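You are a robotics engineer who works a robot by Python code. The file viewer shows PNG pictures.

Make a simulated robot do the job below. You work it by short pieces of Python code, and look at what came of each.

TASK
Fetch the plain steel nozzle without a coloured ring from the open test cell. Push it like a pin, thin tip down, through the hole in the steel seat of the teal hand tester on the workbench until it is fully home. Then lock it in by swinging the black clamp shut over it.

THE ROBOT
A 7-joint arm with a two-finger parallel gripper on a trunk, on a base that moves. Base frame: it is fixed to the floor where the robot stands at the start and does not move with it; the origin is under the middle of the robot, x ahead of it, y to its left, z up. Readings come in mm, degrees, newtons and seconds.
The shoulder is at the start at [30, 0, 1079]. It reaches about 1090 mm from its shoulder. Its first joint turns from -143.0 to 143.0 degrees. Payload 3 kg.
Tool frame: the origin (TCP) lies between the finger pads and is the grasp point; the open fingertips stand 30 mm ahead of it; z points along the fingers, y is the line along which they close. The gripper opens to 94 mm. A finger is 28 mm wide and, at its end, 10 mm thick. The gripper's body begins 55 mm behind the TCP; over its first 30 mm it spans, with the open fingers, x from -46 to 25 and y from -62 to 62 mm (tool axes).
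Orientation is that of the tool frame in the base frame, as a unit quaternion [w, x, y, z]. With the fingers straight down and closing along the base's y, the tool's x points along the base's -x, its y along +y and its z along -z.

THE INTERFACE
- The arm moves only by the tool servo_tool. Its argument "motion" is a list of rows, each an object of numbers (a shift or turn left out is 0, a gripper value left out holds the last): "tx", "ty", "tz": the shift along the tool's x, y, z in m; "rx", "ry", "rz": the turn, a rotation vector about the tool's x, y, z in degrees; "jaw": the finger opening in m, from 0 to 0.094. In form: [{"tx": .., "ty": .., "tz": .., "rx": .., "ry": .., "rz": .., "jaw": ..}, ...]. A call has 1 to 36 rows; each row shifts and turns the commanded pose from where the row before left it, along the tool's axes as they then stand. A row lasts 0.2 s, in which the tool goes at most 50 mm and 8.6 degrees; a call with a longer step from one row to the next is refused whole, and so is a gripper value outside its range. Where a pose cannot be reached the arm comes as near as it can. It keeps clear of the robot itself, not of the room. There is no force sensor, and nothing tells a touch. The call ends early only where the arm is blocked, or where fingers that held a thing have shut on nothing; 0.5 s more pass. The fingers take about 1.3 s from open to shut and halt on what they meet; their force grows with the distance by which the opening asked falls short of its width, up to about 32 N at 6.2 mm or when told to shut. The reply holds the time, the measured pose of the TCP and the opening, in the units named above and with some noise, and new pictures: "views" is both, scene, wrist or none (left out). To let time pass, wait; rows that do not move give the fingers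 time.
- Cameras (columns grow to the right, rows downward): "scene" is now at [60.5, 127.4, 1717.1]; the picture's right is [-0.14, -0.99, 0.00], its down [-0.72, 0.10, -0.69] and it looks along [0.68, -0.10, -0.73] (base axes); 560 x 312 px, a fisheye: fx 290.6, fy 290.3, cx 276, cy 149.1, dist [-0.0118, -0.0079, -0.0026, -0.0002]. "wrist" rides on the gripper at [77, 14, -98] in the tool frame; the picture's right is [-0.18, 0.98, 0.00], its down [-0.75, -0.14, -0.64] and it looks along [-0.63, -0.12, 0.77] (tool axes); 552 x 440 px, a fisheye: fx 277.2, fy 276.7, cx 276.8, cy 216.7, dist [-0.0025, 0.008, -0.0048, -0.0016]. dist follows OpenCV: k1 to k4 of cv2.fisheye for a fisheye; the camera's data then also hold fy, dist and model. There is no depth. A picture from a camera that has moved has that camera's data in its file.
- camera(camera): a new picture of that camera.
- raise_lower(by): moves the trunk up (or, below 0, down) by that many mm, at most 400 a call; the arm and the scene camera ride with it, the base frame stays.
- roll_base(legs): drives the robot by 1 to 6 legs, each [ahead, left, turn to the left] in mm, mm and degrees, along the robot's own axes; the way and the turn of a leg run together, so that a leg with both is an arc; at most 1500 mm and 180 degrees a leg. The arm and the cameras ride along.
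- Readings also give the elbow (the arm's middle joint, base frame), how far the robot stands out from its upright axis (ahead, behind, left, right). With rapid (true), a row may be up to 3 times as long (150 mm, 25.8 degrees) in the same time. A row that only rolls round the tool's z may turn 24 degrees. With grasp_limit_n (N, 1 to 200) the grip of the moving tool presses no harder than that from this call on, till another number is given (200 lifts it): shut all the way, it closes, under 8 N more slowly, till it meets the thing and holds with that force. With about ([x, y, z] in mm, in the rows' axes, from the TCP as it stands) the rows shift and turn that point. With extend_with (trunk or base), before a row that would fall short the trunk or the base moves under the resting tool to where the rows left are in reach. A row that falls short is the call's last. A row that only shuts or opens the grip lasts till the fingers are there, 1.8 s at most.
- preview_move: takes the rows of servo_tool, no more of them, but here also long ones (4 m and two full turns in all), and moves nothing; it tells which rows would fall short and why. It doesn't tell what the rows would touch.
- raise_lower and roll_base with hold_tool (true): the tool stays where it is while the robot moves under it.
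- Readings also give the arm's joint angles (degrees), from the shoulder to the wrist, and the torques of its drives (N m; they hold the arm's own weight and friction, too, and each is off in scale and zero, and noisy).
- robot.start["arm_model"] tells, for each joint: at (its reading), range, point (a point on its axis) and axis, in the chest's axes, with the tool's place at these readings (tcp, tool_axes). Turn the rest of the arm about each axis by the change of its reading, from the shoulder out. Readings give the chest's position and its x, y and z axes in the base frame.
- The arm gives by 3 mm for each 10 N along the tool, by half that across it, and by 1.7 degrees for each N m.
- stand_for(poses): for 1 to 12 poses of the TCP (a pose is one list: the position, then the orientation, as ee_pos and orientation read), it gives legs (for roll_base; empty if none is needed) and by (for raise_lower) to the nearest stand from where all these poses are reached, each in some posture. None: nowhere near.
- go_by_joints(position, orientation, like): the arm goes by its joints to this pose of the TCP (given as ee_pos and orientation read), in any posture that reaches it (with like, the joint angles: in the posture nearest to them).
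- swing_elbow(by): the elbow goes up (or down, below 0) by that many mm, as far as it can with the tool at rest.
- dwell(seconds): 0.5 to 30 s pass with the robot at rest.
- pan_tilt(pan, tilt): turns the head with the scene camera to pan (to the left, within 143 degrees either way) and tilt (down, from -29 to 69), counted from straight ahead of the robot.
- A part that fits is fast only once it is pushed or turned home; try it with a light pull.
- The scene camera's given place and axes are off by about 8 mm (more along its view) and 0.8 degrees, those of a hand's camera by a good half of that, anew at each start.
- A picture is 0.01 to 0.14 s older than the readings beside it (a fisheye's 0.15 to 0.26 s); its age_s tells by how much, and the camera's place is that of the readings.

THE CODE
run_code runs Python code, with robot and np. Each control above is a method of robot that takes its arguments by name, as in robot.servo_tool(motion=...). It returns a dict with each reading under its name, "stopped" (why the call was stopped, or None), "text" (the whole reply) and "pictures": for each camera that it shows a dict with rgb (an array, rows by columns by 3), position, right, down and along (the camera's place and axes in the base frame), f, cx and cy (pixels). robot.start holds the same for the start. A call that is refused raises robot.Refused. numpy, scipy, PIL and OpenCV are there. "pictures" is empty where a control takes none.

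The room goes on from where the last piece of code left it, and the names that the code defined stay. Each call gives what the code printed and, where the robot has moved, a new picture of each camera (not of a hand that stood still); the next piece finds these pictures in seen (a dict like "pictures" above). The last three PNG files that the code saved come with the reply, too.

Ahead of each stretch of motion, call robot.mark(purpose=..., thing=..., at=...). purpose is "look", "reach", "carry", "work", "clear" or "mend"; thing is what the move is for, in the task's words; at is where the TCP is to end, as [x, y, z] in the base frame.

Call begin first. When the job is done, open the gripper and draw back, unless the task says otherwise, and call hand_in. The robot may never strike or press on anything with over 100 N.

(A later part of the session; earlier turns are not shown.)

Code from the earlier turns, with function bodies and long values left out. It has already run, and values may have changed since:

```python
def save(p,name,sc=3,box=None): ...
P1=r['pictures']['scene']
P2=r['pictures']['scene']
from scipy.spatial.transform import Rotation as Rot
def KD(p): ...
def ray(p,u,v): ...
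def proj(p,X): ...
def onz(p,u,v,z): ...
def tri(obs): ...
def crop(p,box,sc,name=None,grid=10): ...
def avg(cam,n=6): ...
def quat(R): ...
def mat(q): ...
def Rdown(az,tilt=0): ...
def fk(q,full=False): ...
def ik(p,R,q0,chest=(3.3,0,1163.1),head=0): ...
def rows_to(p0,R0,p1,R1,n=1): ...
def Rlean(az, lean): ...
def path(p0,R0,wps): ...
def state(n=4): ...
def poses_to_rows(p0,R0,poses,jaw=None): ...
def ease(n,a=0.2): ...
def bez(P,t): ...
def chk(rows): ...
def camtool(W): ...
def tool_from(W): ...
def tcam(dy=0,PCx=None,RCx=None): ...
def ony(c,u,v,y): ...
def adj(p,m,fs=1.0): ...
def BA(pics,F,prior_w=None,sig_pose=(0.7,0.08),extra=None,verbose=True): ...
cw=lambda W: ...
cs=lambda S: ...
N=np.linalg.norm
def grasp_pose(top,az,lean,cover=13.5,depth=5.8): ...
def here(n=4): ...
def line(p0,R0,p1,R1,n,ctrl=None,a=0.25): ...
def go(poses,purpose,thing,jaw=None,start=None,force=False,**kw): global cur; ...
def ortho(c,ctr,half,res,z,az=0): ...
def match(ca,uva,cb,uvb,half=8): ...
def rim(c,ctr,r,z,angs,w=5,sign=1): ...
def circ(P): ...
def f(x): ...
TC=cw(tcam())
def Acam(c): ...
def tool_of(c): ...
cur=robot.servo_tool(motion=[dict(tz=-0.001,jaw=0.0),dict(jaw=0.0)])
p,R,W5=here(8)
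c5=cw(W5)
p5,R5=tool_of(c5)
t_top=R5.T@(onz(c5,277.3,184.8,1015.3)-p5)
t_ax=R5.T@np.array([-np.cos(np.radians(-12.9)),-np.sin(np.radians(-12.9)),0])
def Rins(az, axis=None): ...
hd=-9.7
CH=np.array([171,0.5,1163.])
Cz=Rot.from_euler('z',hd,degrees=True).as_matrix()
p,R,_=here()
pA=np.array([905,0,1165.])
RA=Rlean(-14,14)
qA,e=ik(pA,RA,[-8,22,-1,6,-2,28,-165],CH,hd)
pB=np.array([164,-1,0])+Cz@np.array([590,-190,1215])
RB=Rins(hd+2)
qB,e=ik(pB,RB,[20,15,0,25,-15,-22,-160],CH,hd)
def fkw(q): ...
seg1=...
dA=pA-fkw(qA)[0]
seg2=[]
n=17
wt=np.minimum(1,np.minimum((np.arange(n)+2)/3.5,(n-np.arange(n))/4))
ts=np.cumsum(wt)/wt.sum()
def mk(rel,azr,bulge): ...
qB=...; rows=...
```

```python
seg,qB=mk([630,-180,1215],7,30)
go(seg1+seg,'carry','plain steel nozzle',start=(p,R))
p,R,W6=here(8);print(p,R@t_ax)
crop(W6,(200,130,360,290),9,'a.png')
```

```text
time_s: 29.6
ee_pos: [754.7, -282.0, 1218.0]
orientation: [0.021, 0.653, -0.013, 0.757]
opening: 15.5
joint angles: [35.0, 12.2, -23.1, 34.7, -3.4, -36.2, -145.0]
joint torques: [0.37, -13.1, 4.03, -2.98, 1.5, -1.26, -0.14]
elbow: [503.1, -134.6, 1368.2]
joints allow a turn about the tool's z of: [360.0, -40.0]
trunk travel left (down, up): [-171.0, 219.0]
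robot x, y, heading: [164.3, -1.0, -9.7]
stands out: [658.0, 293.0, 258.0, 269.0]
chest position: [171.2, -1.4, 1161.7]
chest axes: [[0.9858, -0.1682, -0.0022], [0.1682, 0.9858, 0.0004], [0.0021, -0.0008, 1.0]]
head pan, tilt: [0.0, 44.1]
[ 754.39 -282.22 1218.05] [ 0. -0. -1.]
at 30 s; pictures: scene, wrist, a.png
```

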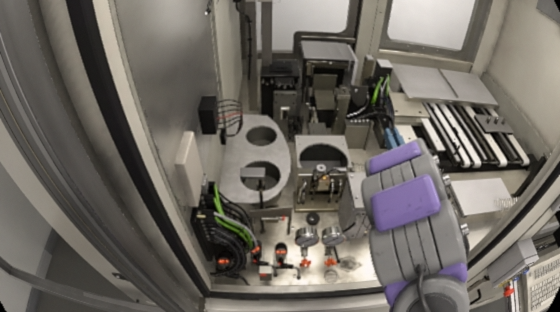

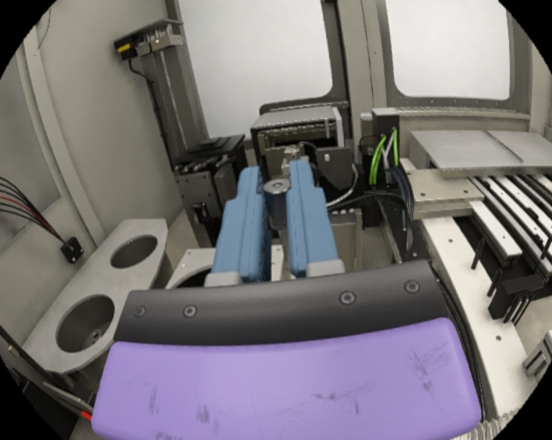

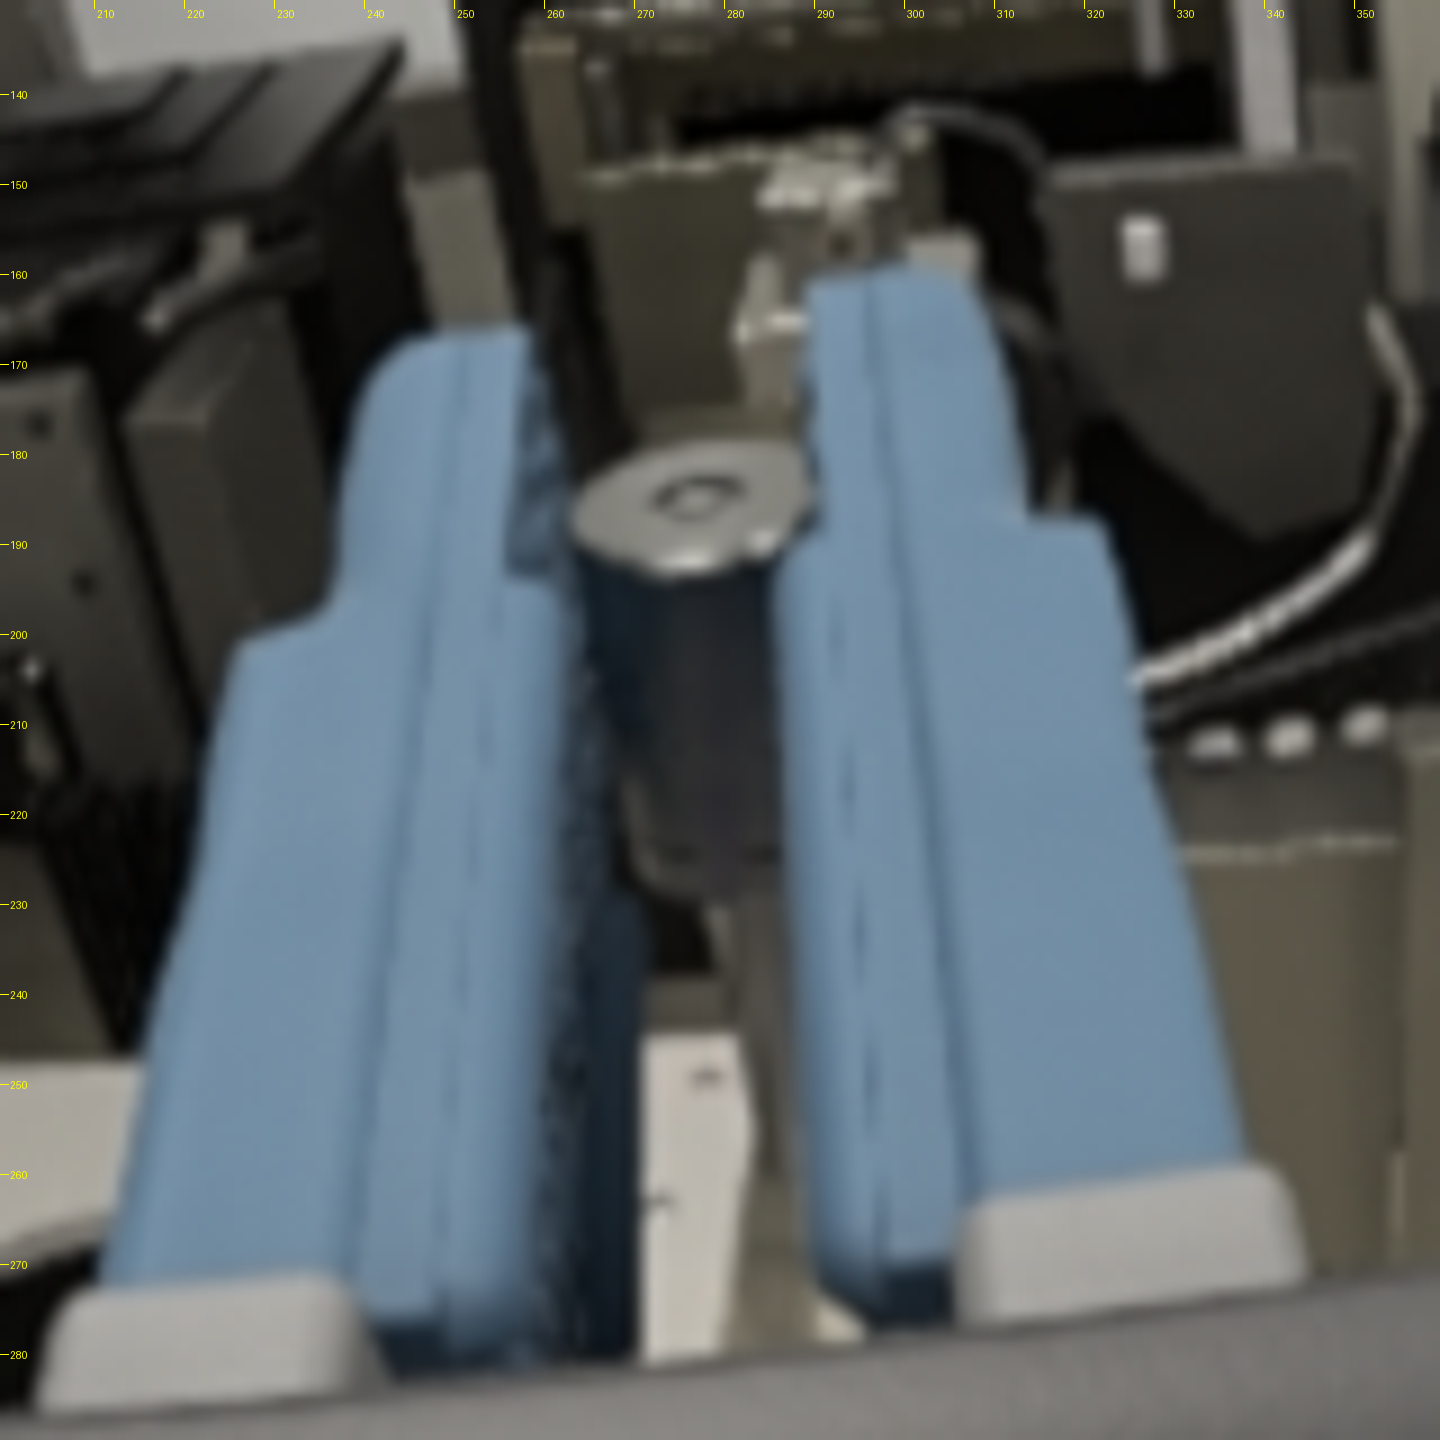

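```python
c=cs(P2);n_=np.array([np.cos(np.radians(-9.5)),np.sin(np.radians(-9.5)),0]);m_=np.array([-n_[1],n_[0],0])
nm=lambda X:np.round([X@n_,X@m_,X[2]])
l1,l2=onz(c,379,190,0),onz(c,213,191,0);print('legs',nm(l1),nm(l2),'corner',nm(onz(c,413,162,0)),'wall',nm(onz(c,503,310,0)))
for z in(850,880,900): print(z,'bench',nm(onz(c,406,114,z)),nm(onz(c,194,110,z)),'tester',nm(onz(c,357,105.5,z+10)),nm(onz(c,385,106.5,z+10)),nm(onz(c,348,93,z+10)),'beaker',nm(onz(c,361.5,102.5,z+10)))
print('kbd',nm(tri([(cs(P1),482,189),(c,217.5,164)])[0]),nm(tri([(cs(P1),414,257),(c,196,258)])[0]),'robot',nm(np.array([164,-1,0.])))
for rel in([680,-200],[740,-200],[800,-200],[860,-200],[780,-100]):
  for z in(1000,1100,1170):
    pB=np.array([164,-1,0])+Cz@np.array(rel+[z]);print(rel,z,robot.preview_move(motion=path(p,R,[(pB,Rins(hd+7),8)]))['text'][:110])
```

```text
legs [-1138. -2172.     0.] [  519. -2153.     0.] corner [-1769. -2701.     0.] wall [-1803.  -572.     0.]
850 bench [-1217. -2148.   850.] [  599. -2139.   850.] tester [ -784. -2266.   860.] [-1055. -2276.   860.] [ -782. -2598.   860.] beaker [ -849. -2347.   860.]
880 bench [-1177. -2075.   880.] [  577. -2066.   880.] tester [ -759. -2188.   890.] [-1021. -2197.   890.] [ -757. -2509.   890.] beaker [ -822. -2266.   890.]
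900 bench [-1151. -2026.   900.] [  563. -2017.   900.] tester [ -742. -2136.   910.] [ -998. -2145.   910.] [ -740. -2449.   910.] beaker [ -803. -2212.   910.]
kbd [  240. -1243.   907.] [ 233. -632.  880.] robot [162.  26.   0.]
[680, -200] 1000 every row is in reach
[680, -200] 1100 every row is in reach
[680, -200] 1170 every row is in reach
[740, -200] 1000 every row is in reach
[740, -200] 1100 every row is in reach
[740, -200] 1170 every row is in reach
[800, -200] 1000 every row is in reach
[800, -200] 1100 every row is in reach
[800, -200] 1170 every row is in reach
[860, -200] 1000 every row is in reach
[860, -200] 1100 every row is in reach
[860, -200] 1170 every row is in reach
[780, -100] 1000 would fall short: row 8 (row 8: joint 7 at its end (1 is at the shoulder); short by 17.0 mm and 0.0 degrees; a
[780, -100] 1100 every row is in reach
[780, -100] 1170 every row is in reach
at 30 s; pictures: scene, wrist
```

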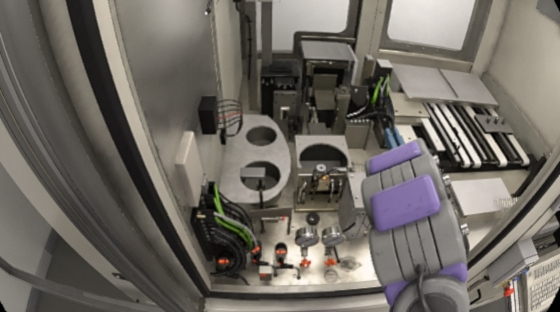

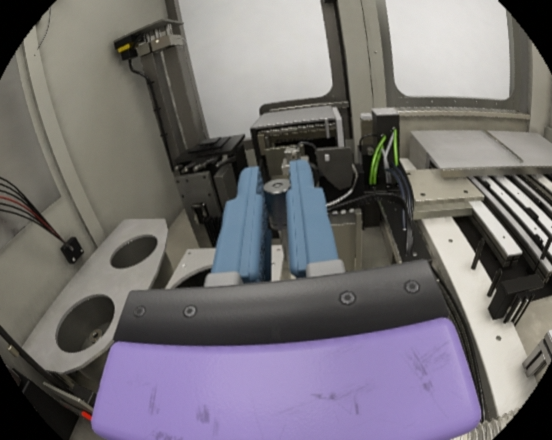

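```python
robot.mark(purpose="look",thing="way to the workbench",at=cur['ee_pos'])
r=robot.pan_tilt(pan=-143,tilt=55)
S6=avg('scene',3)
def simlegs(x,y,h,legs):
    out=[]
    for a,l,t in legs:
        for i in range(10):
            hh=np.radians(h+t/20);x+=(a*np.cos(hh)-l*np.sin(hh))/10;y+=(a*np.sin(hh)+l*np.cos(hh))/10;h+=t/10;out.append((x,y,h))
    return np.array(out)
legs=[[-480,0,0],[150,-647,-89.8],[1045,0,0]]
tr=simlegs(164.3,-1,-9.7,legs);print(tr[-1],nm(np.r_[tr[-1][:2],0]))
from PIL import ImageDraw
im=crop(S6,(0,0,560,312),3,grid=0);dr=ImageDraw.Draw(im)
for x,y,h in tr:
    u,v=proj(cs(S6),[x,y,0]);dr.ellipse([u*3-4,v*3-4,u*3+4,v*3+4],fill=(255,0,0))
im.save('s.png')
for x,y,h in tr[8:22:2]:
    print(nm(np.array([x,y,0])+Rot.from_euler('z',h,degrees=True).apply([660,-180,0])))
```

```text
[ -878.49 -1398.98   -99.5 ] [ -636. -1525.     0.]
[ 390. -155.    0.]
[ 315. -321.    0.]
[ 185. -631.    0.]
[ -33. -886.    0.]
[ -320. -1061.     0.]
[ -647. -1140.     0.]
[ -816. -1244.     0.]
at 32 s; pictures: scene, wrist, s.png
```

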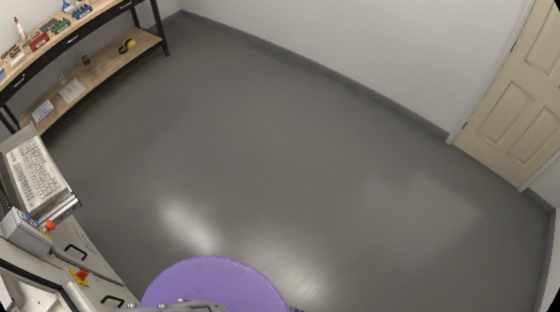

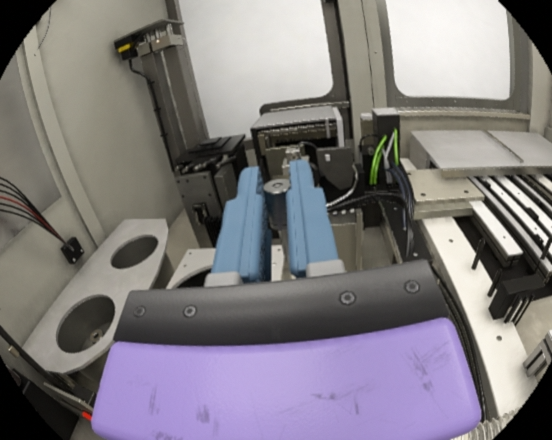

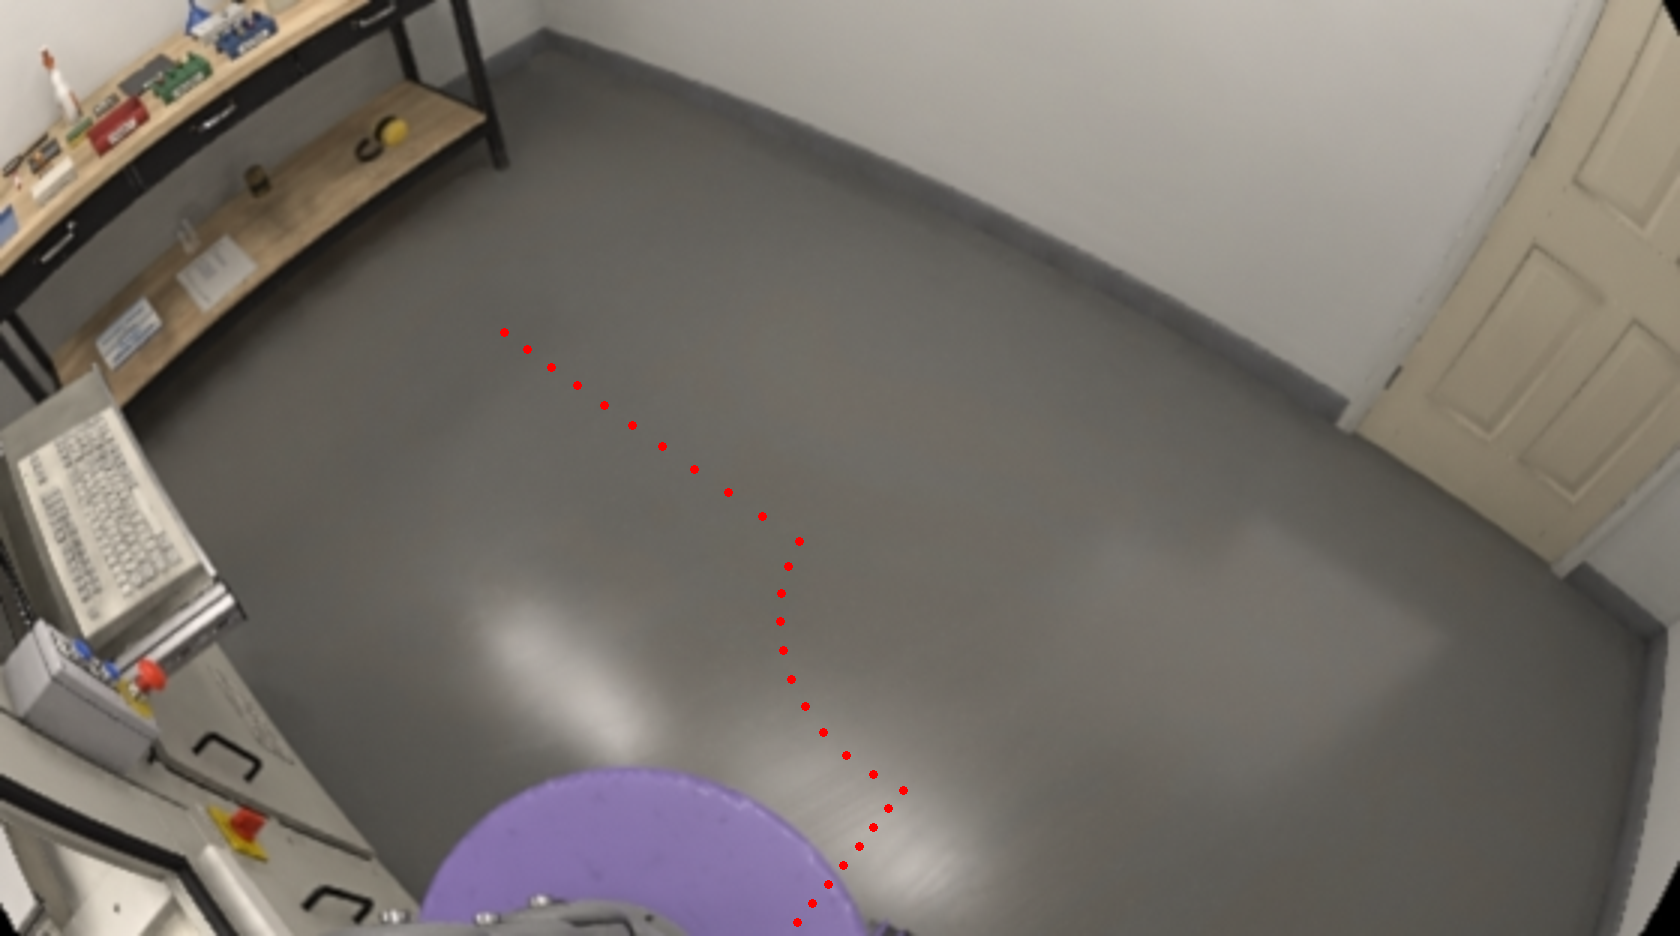

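```python
legs=[[-680,0,0],[262,-448,-89.8],[1100,0,0]]
tr=simlegs(164.3,-1,-9.7,legs);print(tr[-1],nm(np.r_[tr[-1][:2],0]))
for x,y,h in tr[10:20:2]:
    print(nm(np.array([x,y,0])+Rot.from_euler('z',h,degrees=True).apply([660,-180,0])))
x,y,h=tr[-1];end=np.array([x,y,0])+Rot.from_euler('z',h,degrees=True).apply([630,-180,1218])
robot.mark(purpose="carry",thing="plain steel nozzle",at=[round(float(v)) for v in end])
robot.pan_tilt(pan=-18,tilt=42)
cur=robot.roll_base(legs=legs);print(cur['text'])
cur=robot.dwell(seconds=0.5)
S7=avg('scene',8);p,R,W7=here(8)
crop(S7,(0,0,560,312),3,'s.png',grid=20);crop(W7,(0,0,552,440),3,'w.png',grid=20)
```

```text
[ -879.95 -1397.9    -99.5 ] [ -637. -1524.     0.]
[ 127. -301.    0.]
[  32. -581.    0.]
[-146. -817.    0.]
[-387. -987.    0.]
[ -669. -1074.     0.]
time_s: 47.4
ee_pos: [-1276.0, -1896.0, 1218.9]
orientation: [0.571, 0.432, -0.49, 0.497]
opening: 15.5
joint angles: [35.0, 12.2, -22.4, 34.7, -4.6, -36.1, -146.1]
joint torques: [0.95, -13.71, 4.18, -1.91, 1.5, -1.19, -0.15]
elbow: [-1112.9, -1656.6, 1373.6]
trunk travel left (down, up): [-170.0, 220.0]
robot x, y, heading: [-944.0, -1333.8, -104.7]
stands out: [659.0, 289.0, 263.0, 268.0]
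chest position: [-947.1, -1337.4, 1161.8]
chest axes: [[-0.2499, -0.9683, -0.0026], [0.9683, -0.2499, 0.0006], [-0.0012, -0.0024, 1.0]]
head pan, tilt: [-18.0, 42.0]
cut short: leg 2
at 48 s; pictures: scene, wrist, s.png, w.png
```

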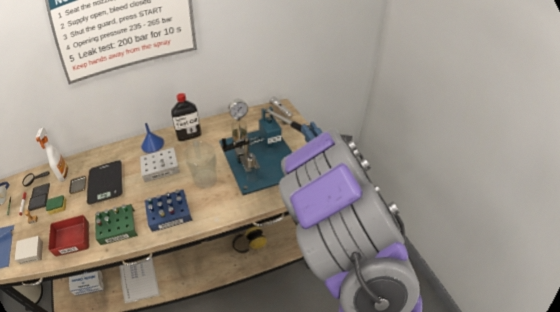

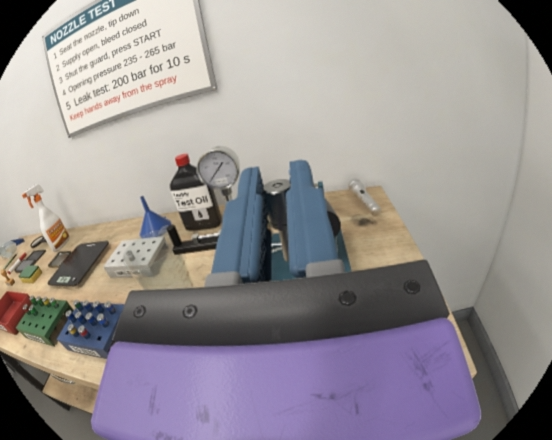

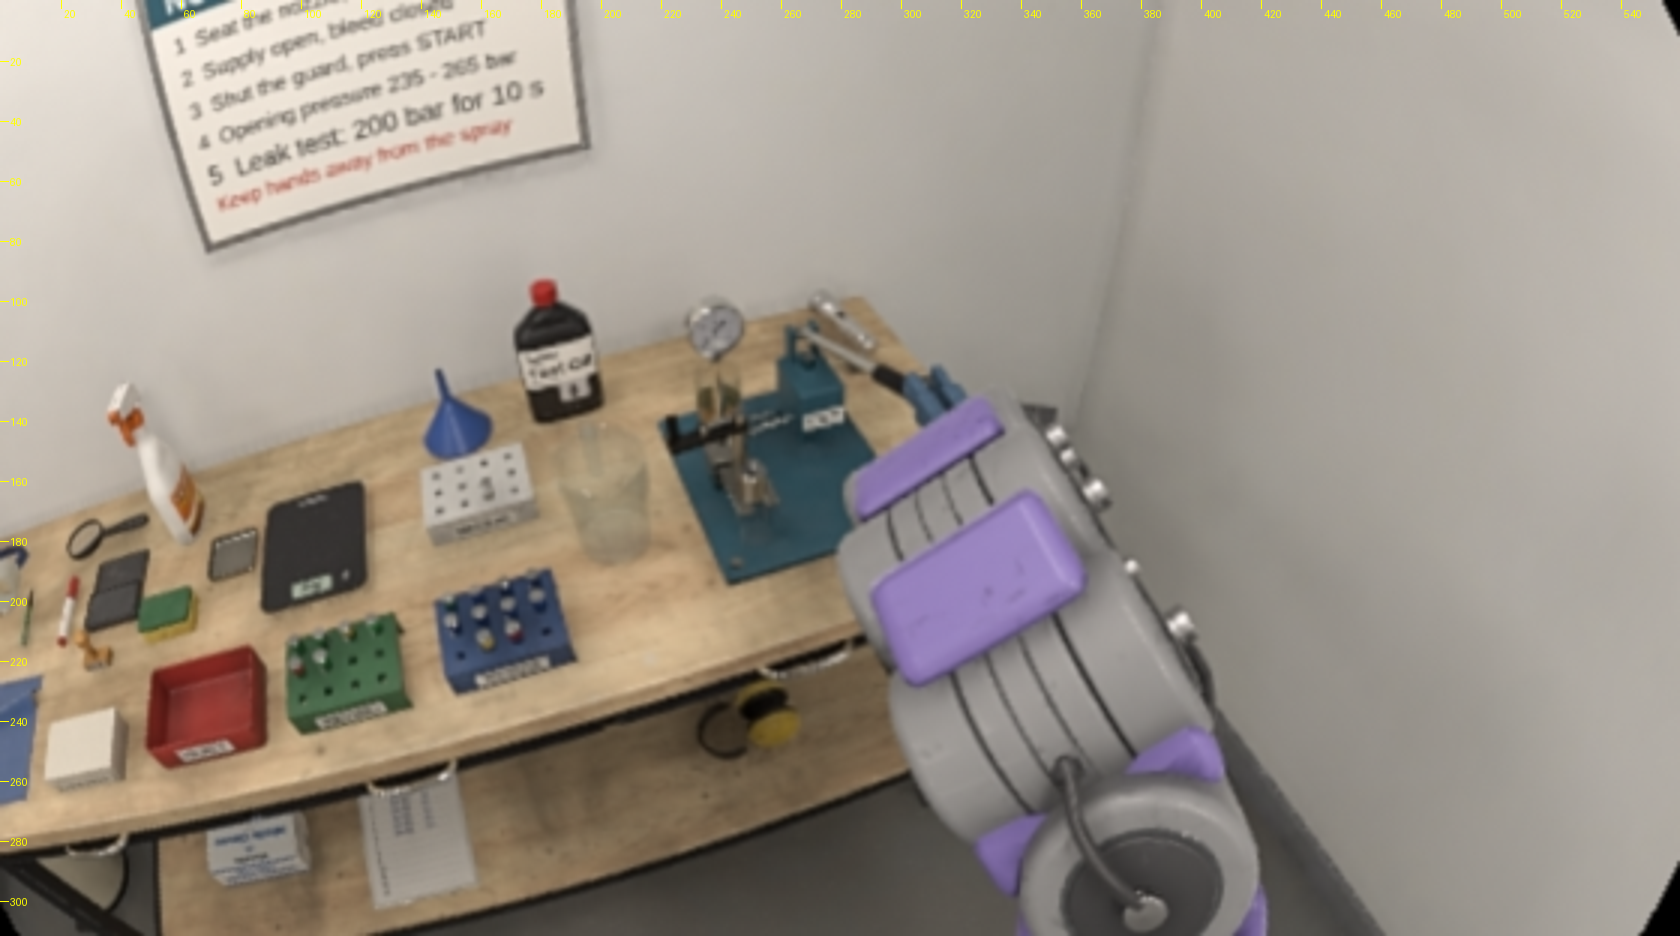

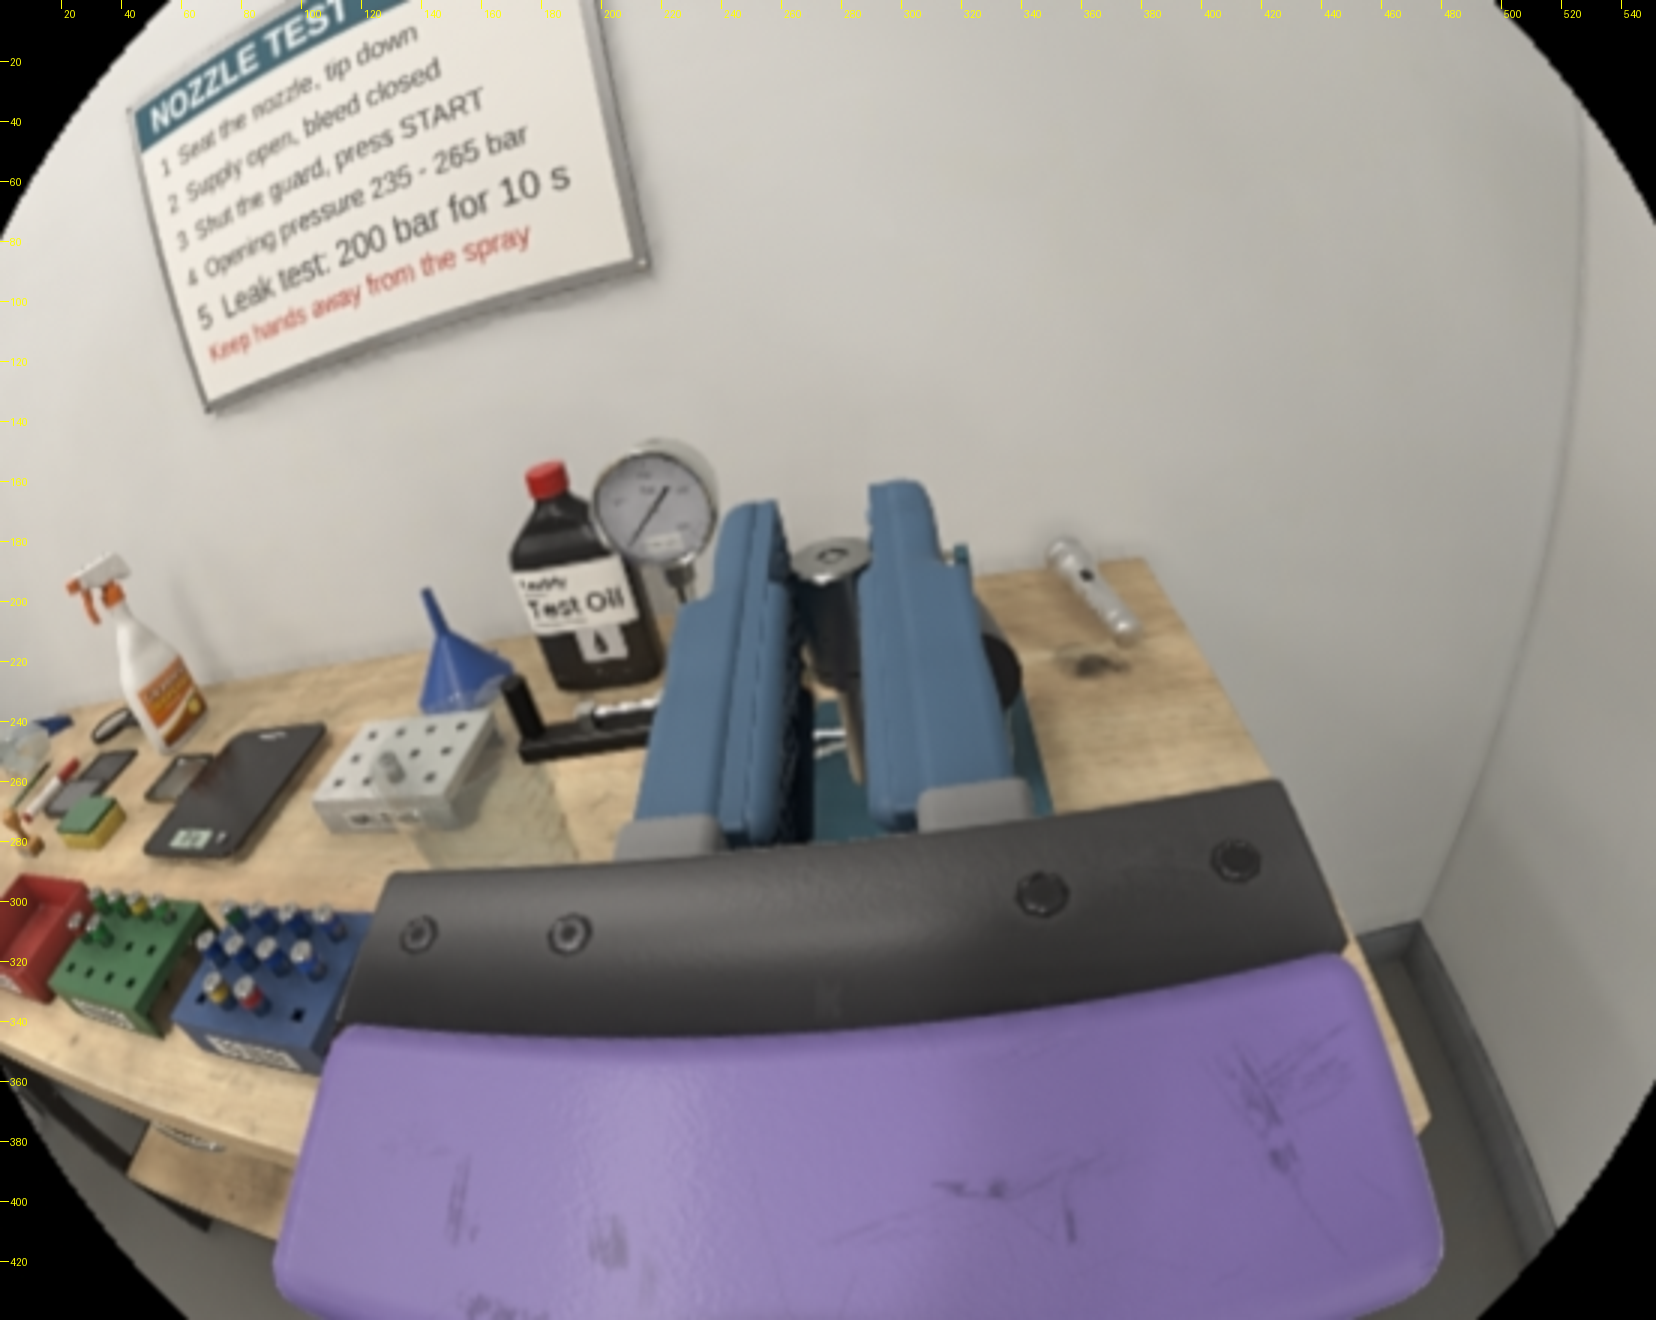

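```python
crop(S7,(205,90,300,200),14,'a.png')
crop(W7,(150,135,270,280),10,'b.png')
c7,cw7,cP=cs(S7),cw(W7),cs(P2)
for nme,o in dict(gauge=[(c7,238.5,109),(cw7,217.5,169.5),(cP,361.5,72.3)],cap=[(c7,180.8,95),(cw7,181,156),(cP,335,68)],knob=[(c7,223.3,139),(cw7,170.5,226),(cP,353.7,79.7)],corner=[(c7,287,98.5),(cw7,381,185.5)],funnel=[(c7,146,122.5),(cw7,141.5,195.5)],tfl=[(c7,242.5,193),(cP,357,105.5)],tbl=[(c7,219.5,141),(cP,348,93)]).items():
    X,e=tri(o);print(nme,X,nm(X),e)
```

```text
gauge [-1200.9  -2210.25  1137.08] [ -820. -2378.  1137.] [2.8, 3.3, 4.5]
cap [-1062.39 -2495.28  1099.74] [ -636. -2636.  1100.] [2.8, 6.1, 4.8]
knob [-1108.83 -2156.55  1080.7 ] [ -738. -2310.  1081.] [3.7, 4.0, 1.1]
corner [-1625.92 -2514.96   882.02] [-1189. -2749.   882.] [5.2, 5.2]
funnel [ -886.1  -2535.71  1003.81] [ -455. -2647.  1004.] [4.1, 4.1]
tfl [-1119.12 -2056.79   880.82] [ -764. -2213.   881.] [2.7, 2.7]
tbl [-1166.79 -2370.03   883.88] [ -760. -2530.   884.] [3.2, 3.2]
at 48 s; pictures: a.png, b.png
```

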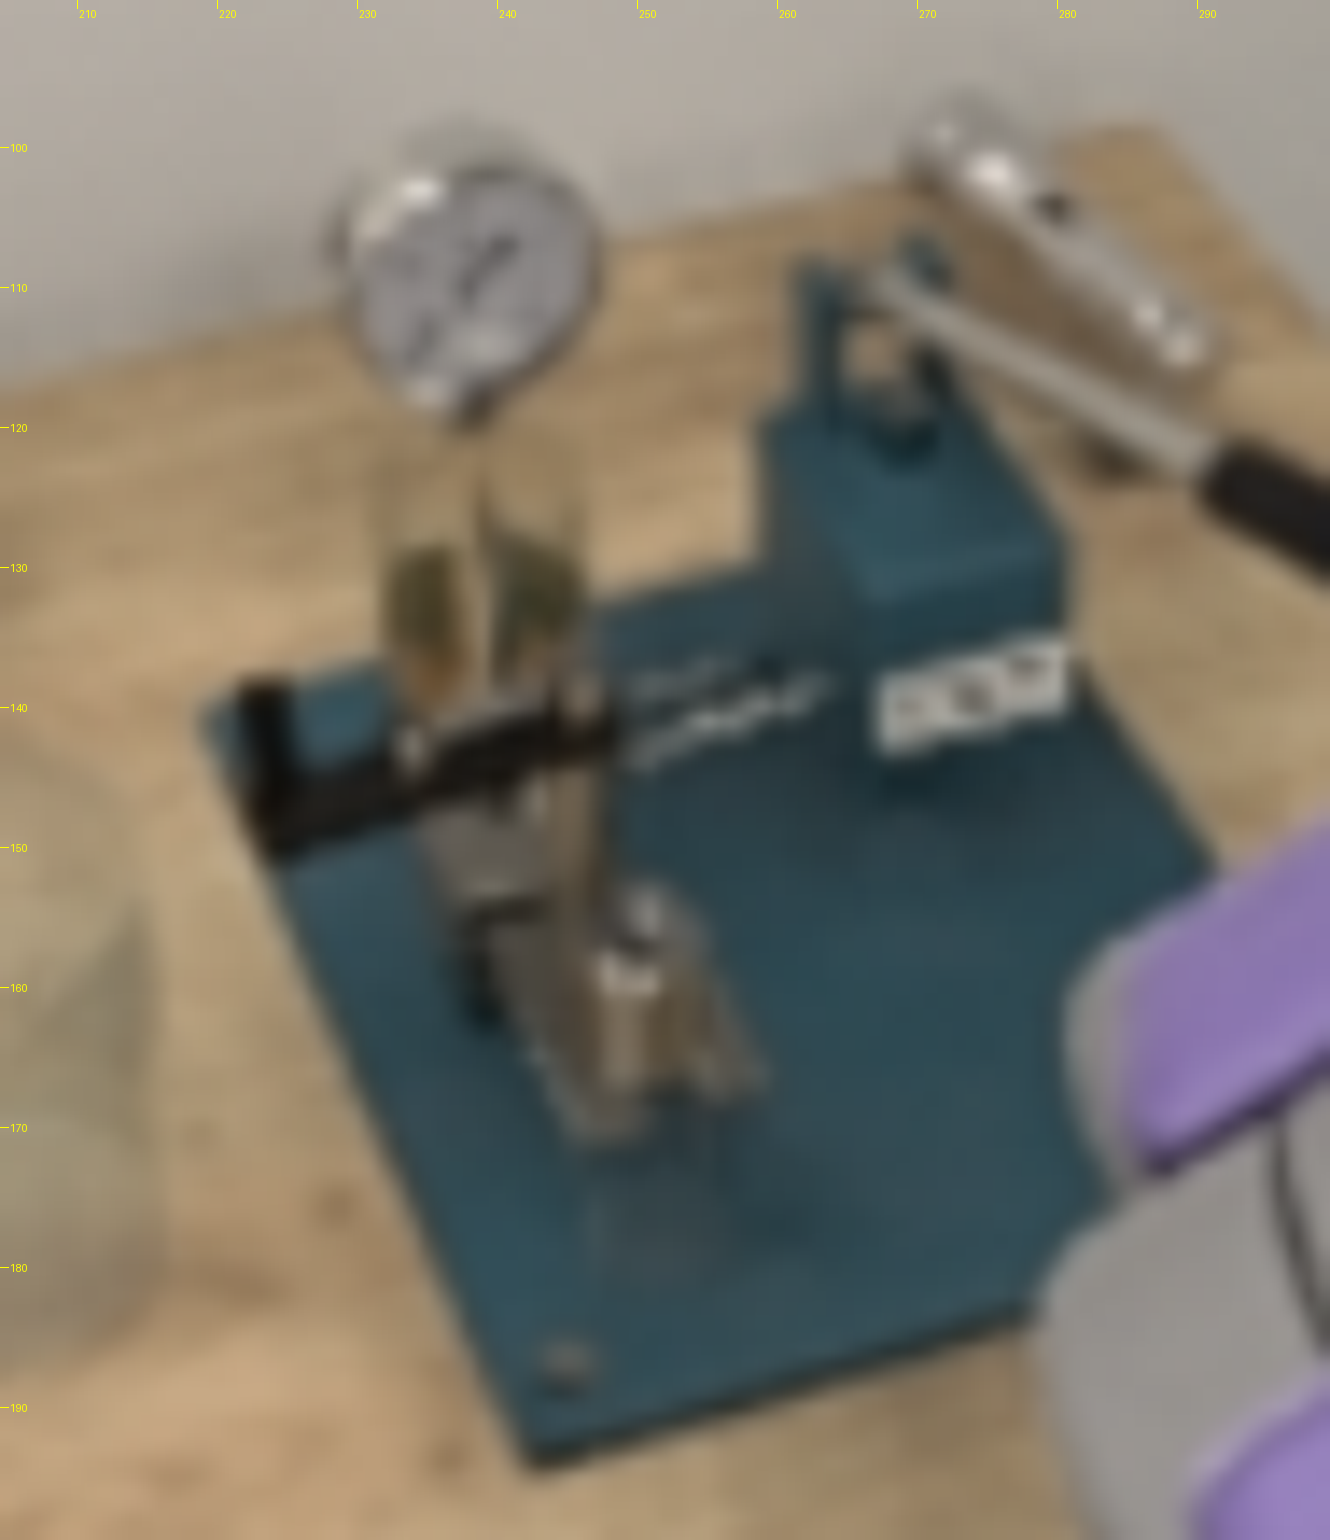

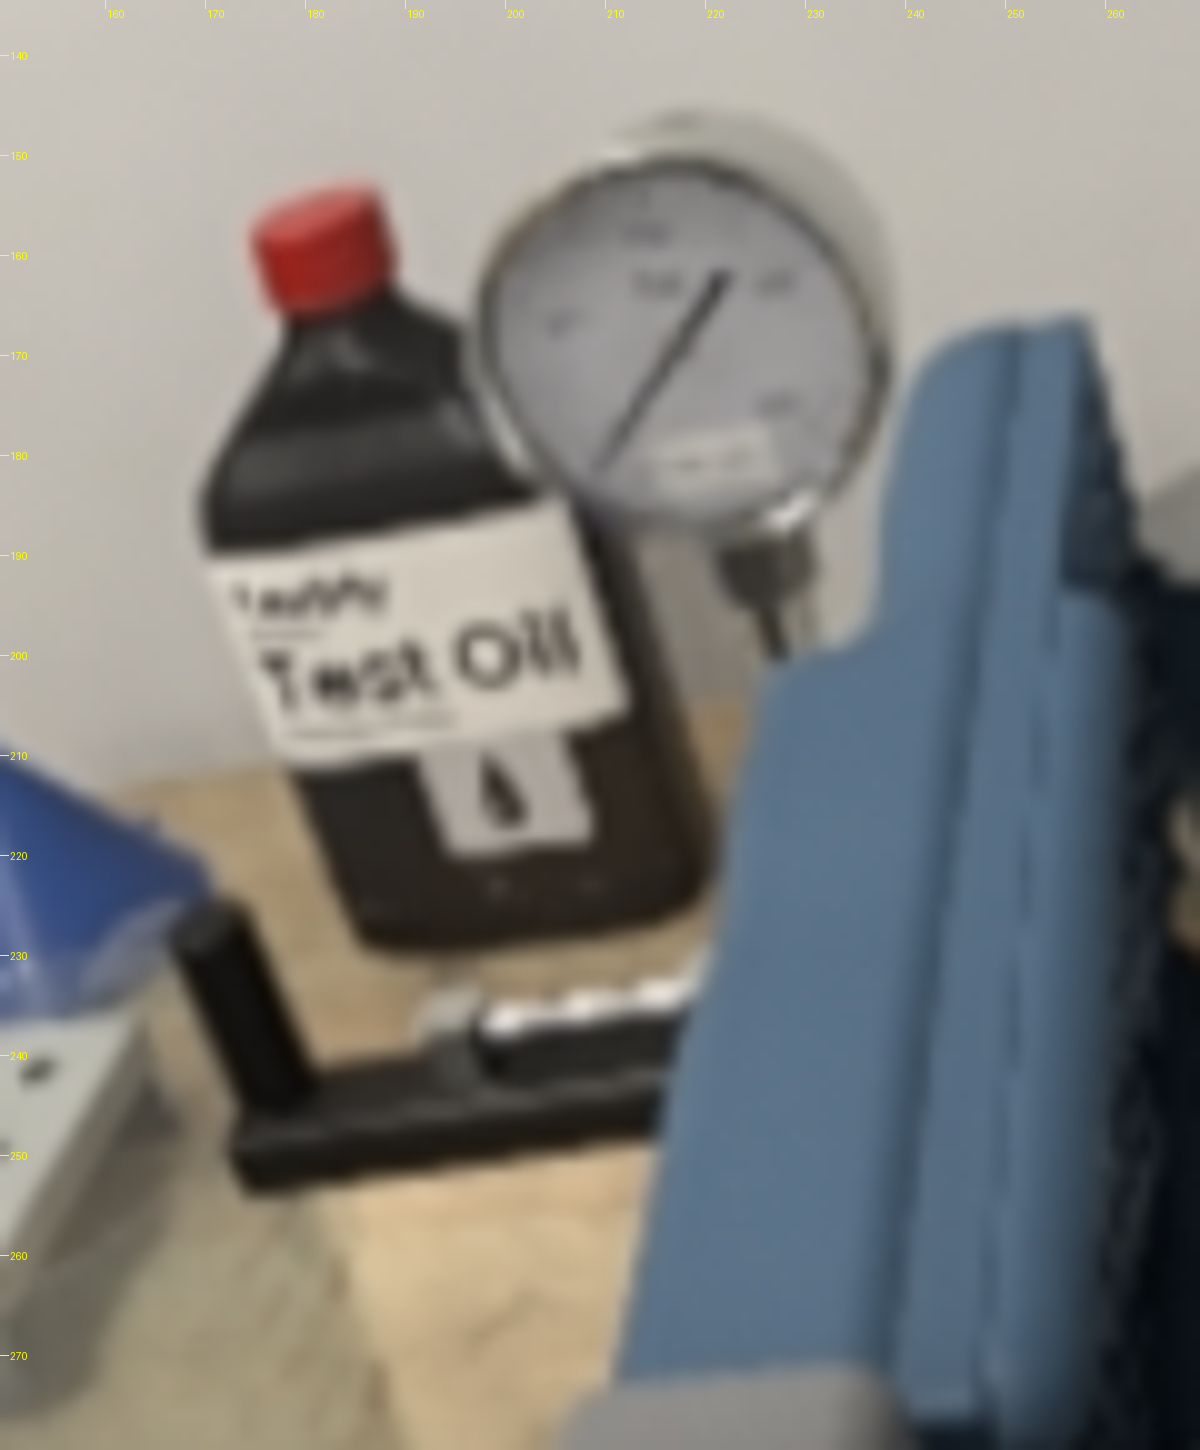

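```python
def onn(c,u,v,n):
    o,d=ray(c,u,v);return o+d*(n-o@n_)/(d@n_)
def W(n,m,z): return n*n_+m*m_+np.array([0,0,z])
print('seat',nm(onn(c7,249.5,157,-820)),'pivot',nm(onn(c7,246,140,-820)),nm(onz(c7,246,141.5,1045)),'seat@z',[nm(onz(c7,249.5,157,z)) for z in(980,1000,1015)])
print('seat tri',nm(tri([(c7,249.5,157),(cP,362,91)])[0]))
print('lever grip start',nm(tri([(c7,292,124),(cP,381.3,79.2)])[0]),'end',nm(tri([(cw7,327,224),(cP,387.5,77.5)])[0]))
print('robot',nm(np.array([-944,-1334,0])),'tcp',nm(p))
for az in(0,6,12,18):
  for z in(990,1010):
    Ri=Rins(-99.5+az);g=W(-820,-2265,z+25)-Ri@t_top
    print(az,z,robot.preview_move(motion=path(p,R,[(g+W(-60,80,60),Ri,8),(g+W(0,0,40),Ri,4),(g,Ri,2)]))['text'][:150])
```

```text
seat [ -820. -2287.   981.] pivot [ -820. -2318.  1039.] [ -815. -2303.  1045.] seat@z [array([ -820., -2288.,   980.]), array([ -814., -2268.,  1000.]), array([ -810., -2253.,  1015.])]
seat tri [ -816. -2276.   993.]
lever grip start [ -967. -2249.  1119.] end [ -974. -2140.  1169.]
robot [ -711. -1472.     0.] tcp [ -947. -2081.  1217.]
0 990 would fall short: row 14 (row 14: joint 7 at its end (1 is at the shoulder); short by 9.0 mm and 0.0 degrees; another posture of the arm reaches the l
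0 1010 every row is in reach
6 990 every row is in reach
6 1010 every row is in reach
12 990 every row is in reach
12 1010 every row is in reach
18 990 every row is in reach
18 1010 every row is in reach
at 48 s; pictures: scene, wrist
```

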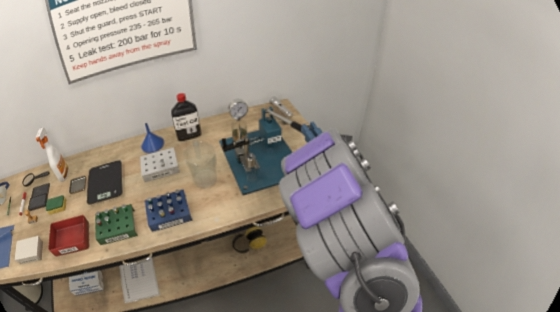

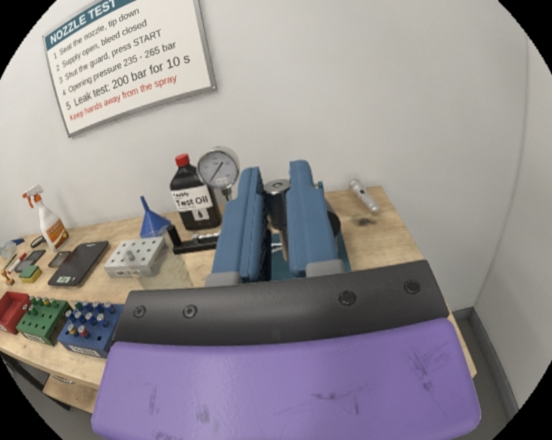

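```python
def Rlev(az,pitch=0,roll=0):
    a=np.radians(az);z=np.array([np.cos(a),np.sin(a),0]);x=np.array([0,0,1.]);R_=np.stack([x,np.cross(z,x),z],1)
    return R_@Rot.from_euler('y',-pitch,degrees=True).as_matrix()@Rot.from_euler('z',roll,degrees=True).as_matrix()
print(Rlev(0,20))
Ri=Rins(-99.5+7);g=W(-820,-2275,1015)-Ri@t_top
for az,pitch in[(7,20),(15,20),(22,20),(15,35),(7,45)]:
    wps=[(g+W(-40,110,90),Ri,6),(g+W(0,0,40),Ri,3),(g,Ri,2),(g+W(0,30,40),Ri,2)]
    Rk=Rlev(-99.5+az,pitch)
    for a in(0,30,60,90):
        k=W(-820+82*np.cos(np.radians(a)),-2312+82*np.sin(np.radians(a)),1066);wps.append((k-Rk[:,2]*15,Rk,5 if a==0 else 2))
    print(az,pitch,robot.preview_move(motion=path(p,R,wps))['text'][:150])
```

```text
[[ 0.34  0.    0.94]
 [ 0.   -1.    0.  ]
 [ 0.94  0.   -0.34]]
7 20 would fall short: row 11 (row 11: joint 7 at its end (1 is at the shoulder); short by 8.0 mm and 0.0 degrees; another posture of the arm reaches the l
15 20 would fall short: row 11 (row 11: joint 7 at its end (1 is at the shoulder); short by 8.0 mm and 0.0 degrees; another posture of the arm reaches the l
22 20 would fall short: row 11 (row 11: joint 7 at its end (1 is at the shoulder); short by 8.0 mm and 0.0 degrees; another posture of the arm reaches the l
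15 35 would fall short: row 11 (row 11: joint 7 at its end (1 is at the shoulder); short by 8.0 mm and 0.0 degrees; another posture of the arm reaches the l
7 45 would fall short: row 11 (row 11: joint 7 at its end (1 is at the shoulder); short by 8.0 mm and 0.0 degrees; another posture of the arm reaches the l
at 48 s; pictures: scene, wrist
```

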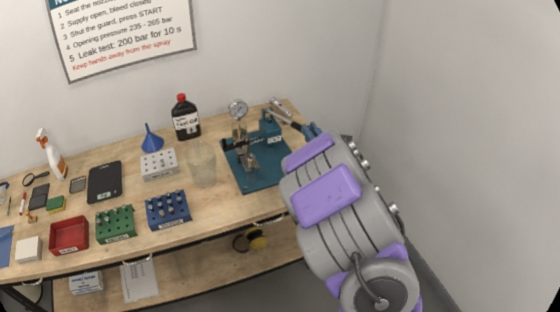

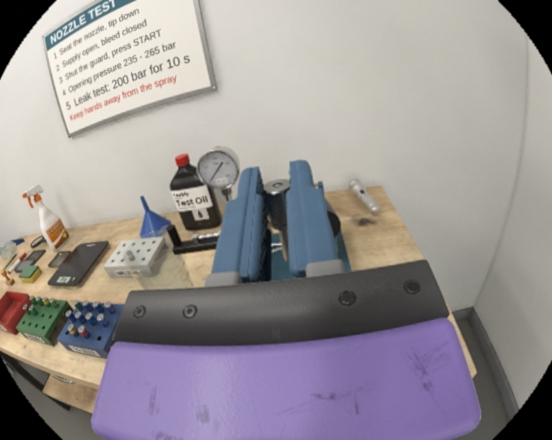

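```python
robot.mark(purpose="carry",thing="plain steel nozzle",at=[round(float(v)) for v in p+W(160,-20,0)])
cur=robot.roll_base(legs=[[6,161,0]]);print(cur['text'],cur['stopped'])
print(nm(np.array(cur['ee_pos'])))
```

```text
time_s: 49.9
ee_pos: [-1114.0, -1943.7, 1219.3]
orientation: [0.57, 0.434, -0.489, 0.498]
opening: 15.5
joint angles: [35.0, 12.2, -22.4, 34.7, -4.6, -36.1, -146.1]
joint torques: [1.11, -12.45, 3.5, -2.27, 1.32, -1.1, -0.07]
elbow: [-952.5, -1704.3, 1371.4]
trunk travel left (down, up): [-170.0, 220.0]
robot x, y, heading: [-788.7, -1381.1, -104.3]
stands out: [659.0, 289.0, 254.0, 269.0]
chest position: [-786.2, -1384.1, 1161.7]
chest axes: [[-0.2483, -0.9687, -0.0022], [0.9687, -0.2483, 0.0002], [-0.0008, -0.0021, 1.0]]
head pan, tilt: [-18.0, 42.0] None
[ -778. -2101.  1219.]
at 50 s; pictures: scene, wrist
```

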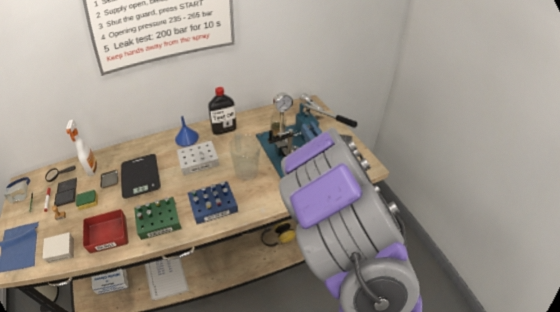

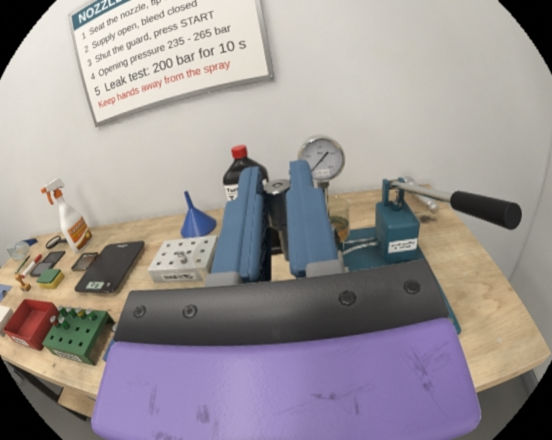

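```python
cur=robot.dwell(seconds=0.5)
p,R,W8=here(8);S8=avg('scene',6)
Ri=Rins(-99.5+4);g=W(-820,-2278,1015)-Ri@t_top
seat=W(-820,-2280,988)
for n0,m0,z0 in[(-762,-2190,1060),(-770,-2200,1050),(-775,-2210,1050),(-780,-2220,1055),(-770,-2170,1040)]:
    t=W(n0,m0,z0);print(n0,m0,z0,[proj(TC,Ri.T@(seat+W(dn,0,0)-t)).round() for dn in(14,0,-14)])
for az,pitch in[(4,20),(10,20),(16,20),(10,35)]:
    wps=[(W(-765,-2195,1055),Ri,6),(g+W(0,0,40),Ri,3),(g+W(0,0,-10),Ri,2),(g+W(0,30,40),Ri,2)]
    Rk=Rlev(-99.5+az,pitch)
    for a in(0,30,60,90):
        k=W(-820+82*np.cos(np.radians(a)),-2312+82*np.sin(np.radians(a)),1066);wps.append((k-Rk[:,2]*15,Rk,5 if a==0 else 2))
    print(az,pitch,robot.preview_move(motion=path(p,R,wps))['text'][:150])
crop(W8,(280,120,540,290),6,'a.png');crop(S8,(245,80,365,190),12,'b.png')
```

```text
-762 -2190 1060 [array([350., 228.]), array([366., 227.]), array([381., 225.])]
-770 -2200 1050 [array([342., 226.]), array([359., 224.]), array([375., 223.])]
-775 -2210 1050 [array([337., 233.]), array([354., 232.]), array([372., 230.])]
-780 -2220 1055 [array([332., 247.]), array([350., 245.]), array([368., 243.])]
-770 -2170 1040 [array([338., 198.]), array([353., 197.]), array([368., 195.])]
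4 20 every row is in reach
10 20 every row is in reach
16 20 every row is in reach
10 35 every row is in reach
at 50 s; pictures: scene, wrist, a.png, b.png
```

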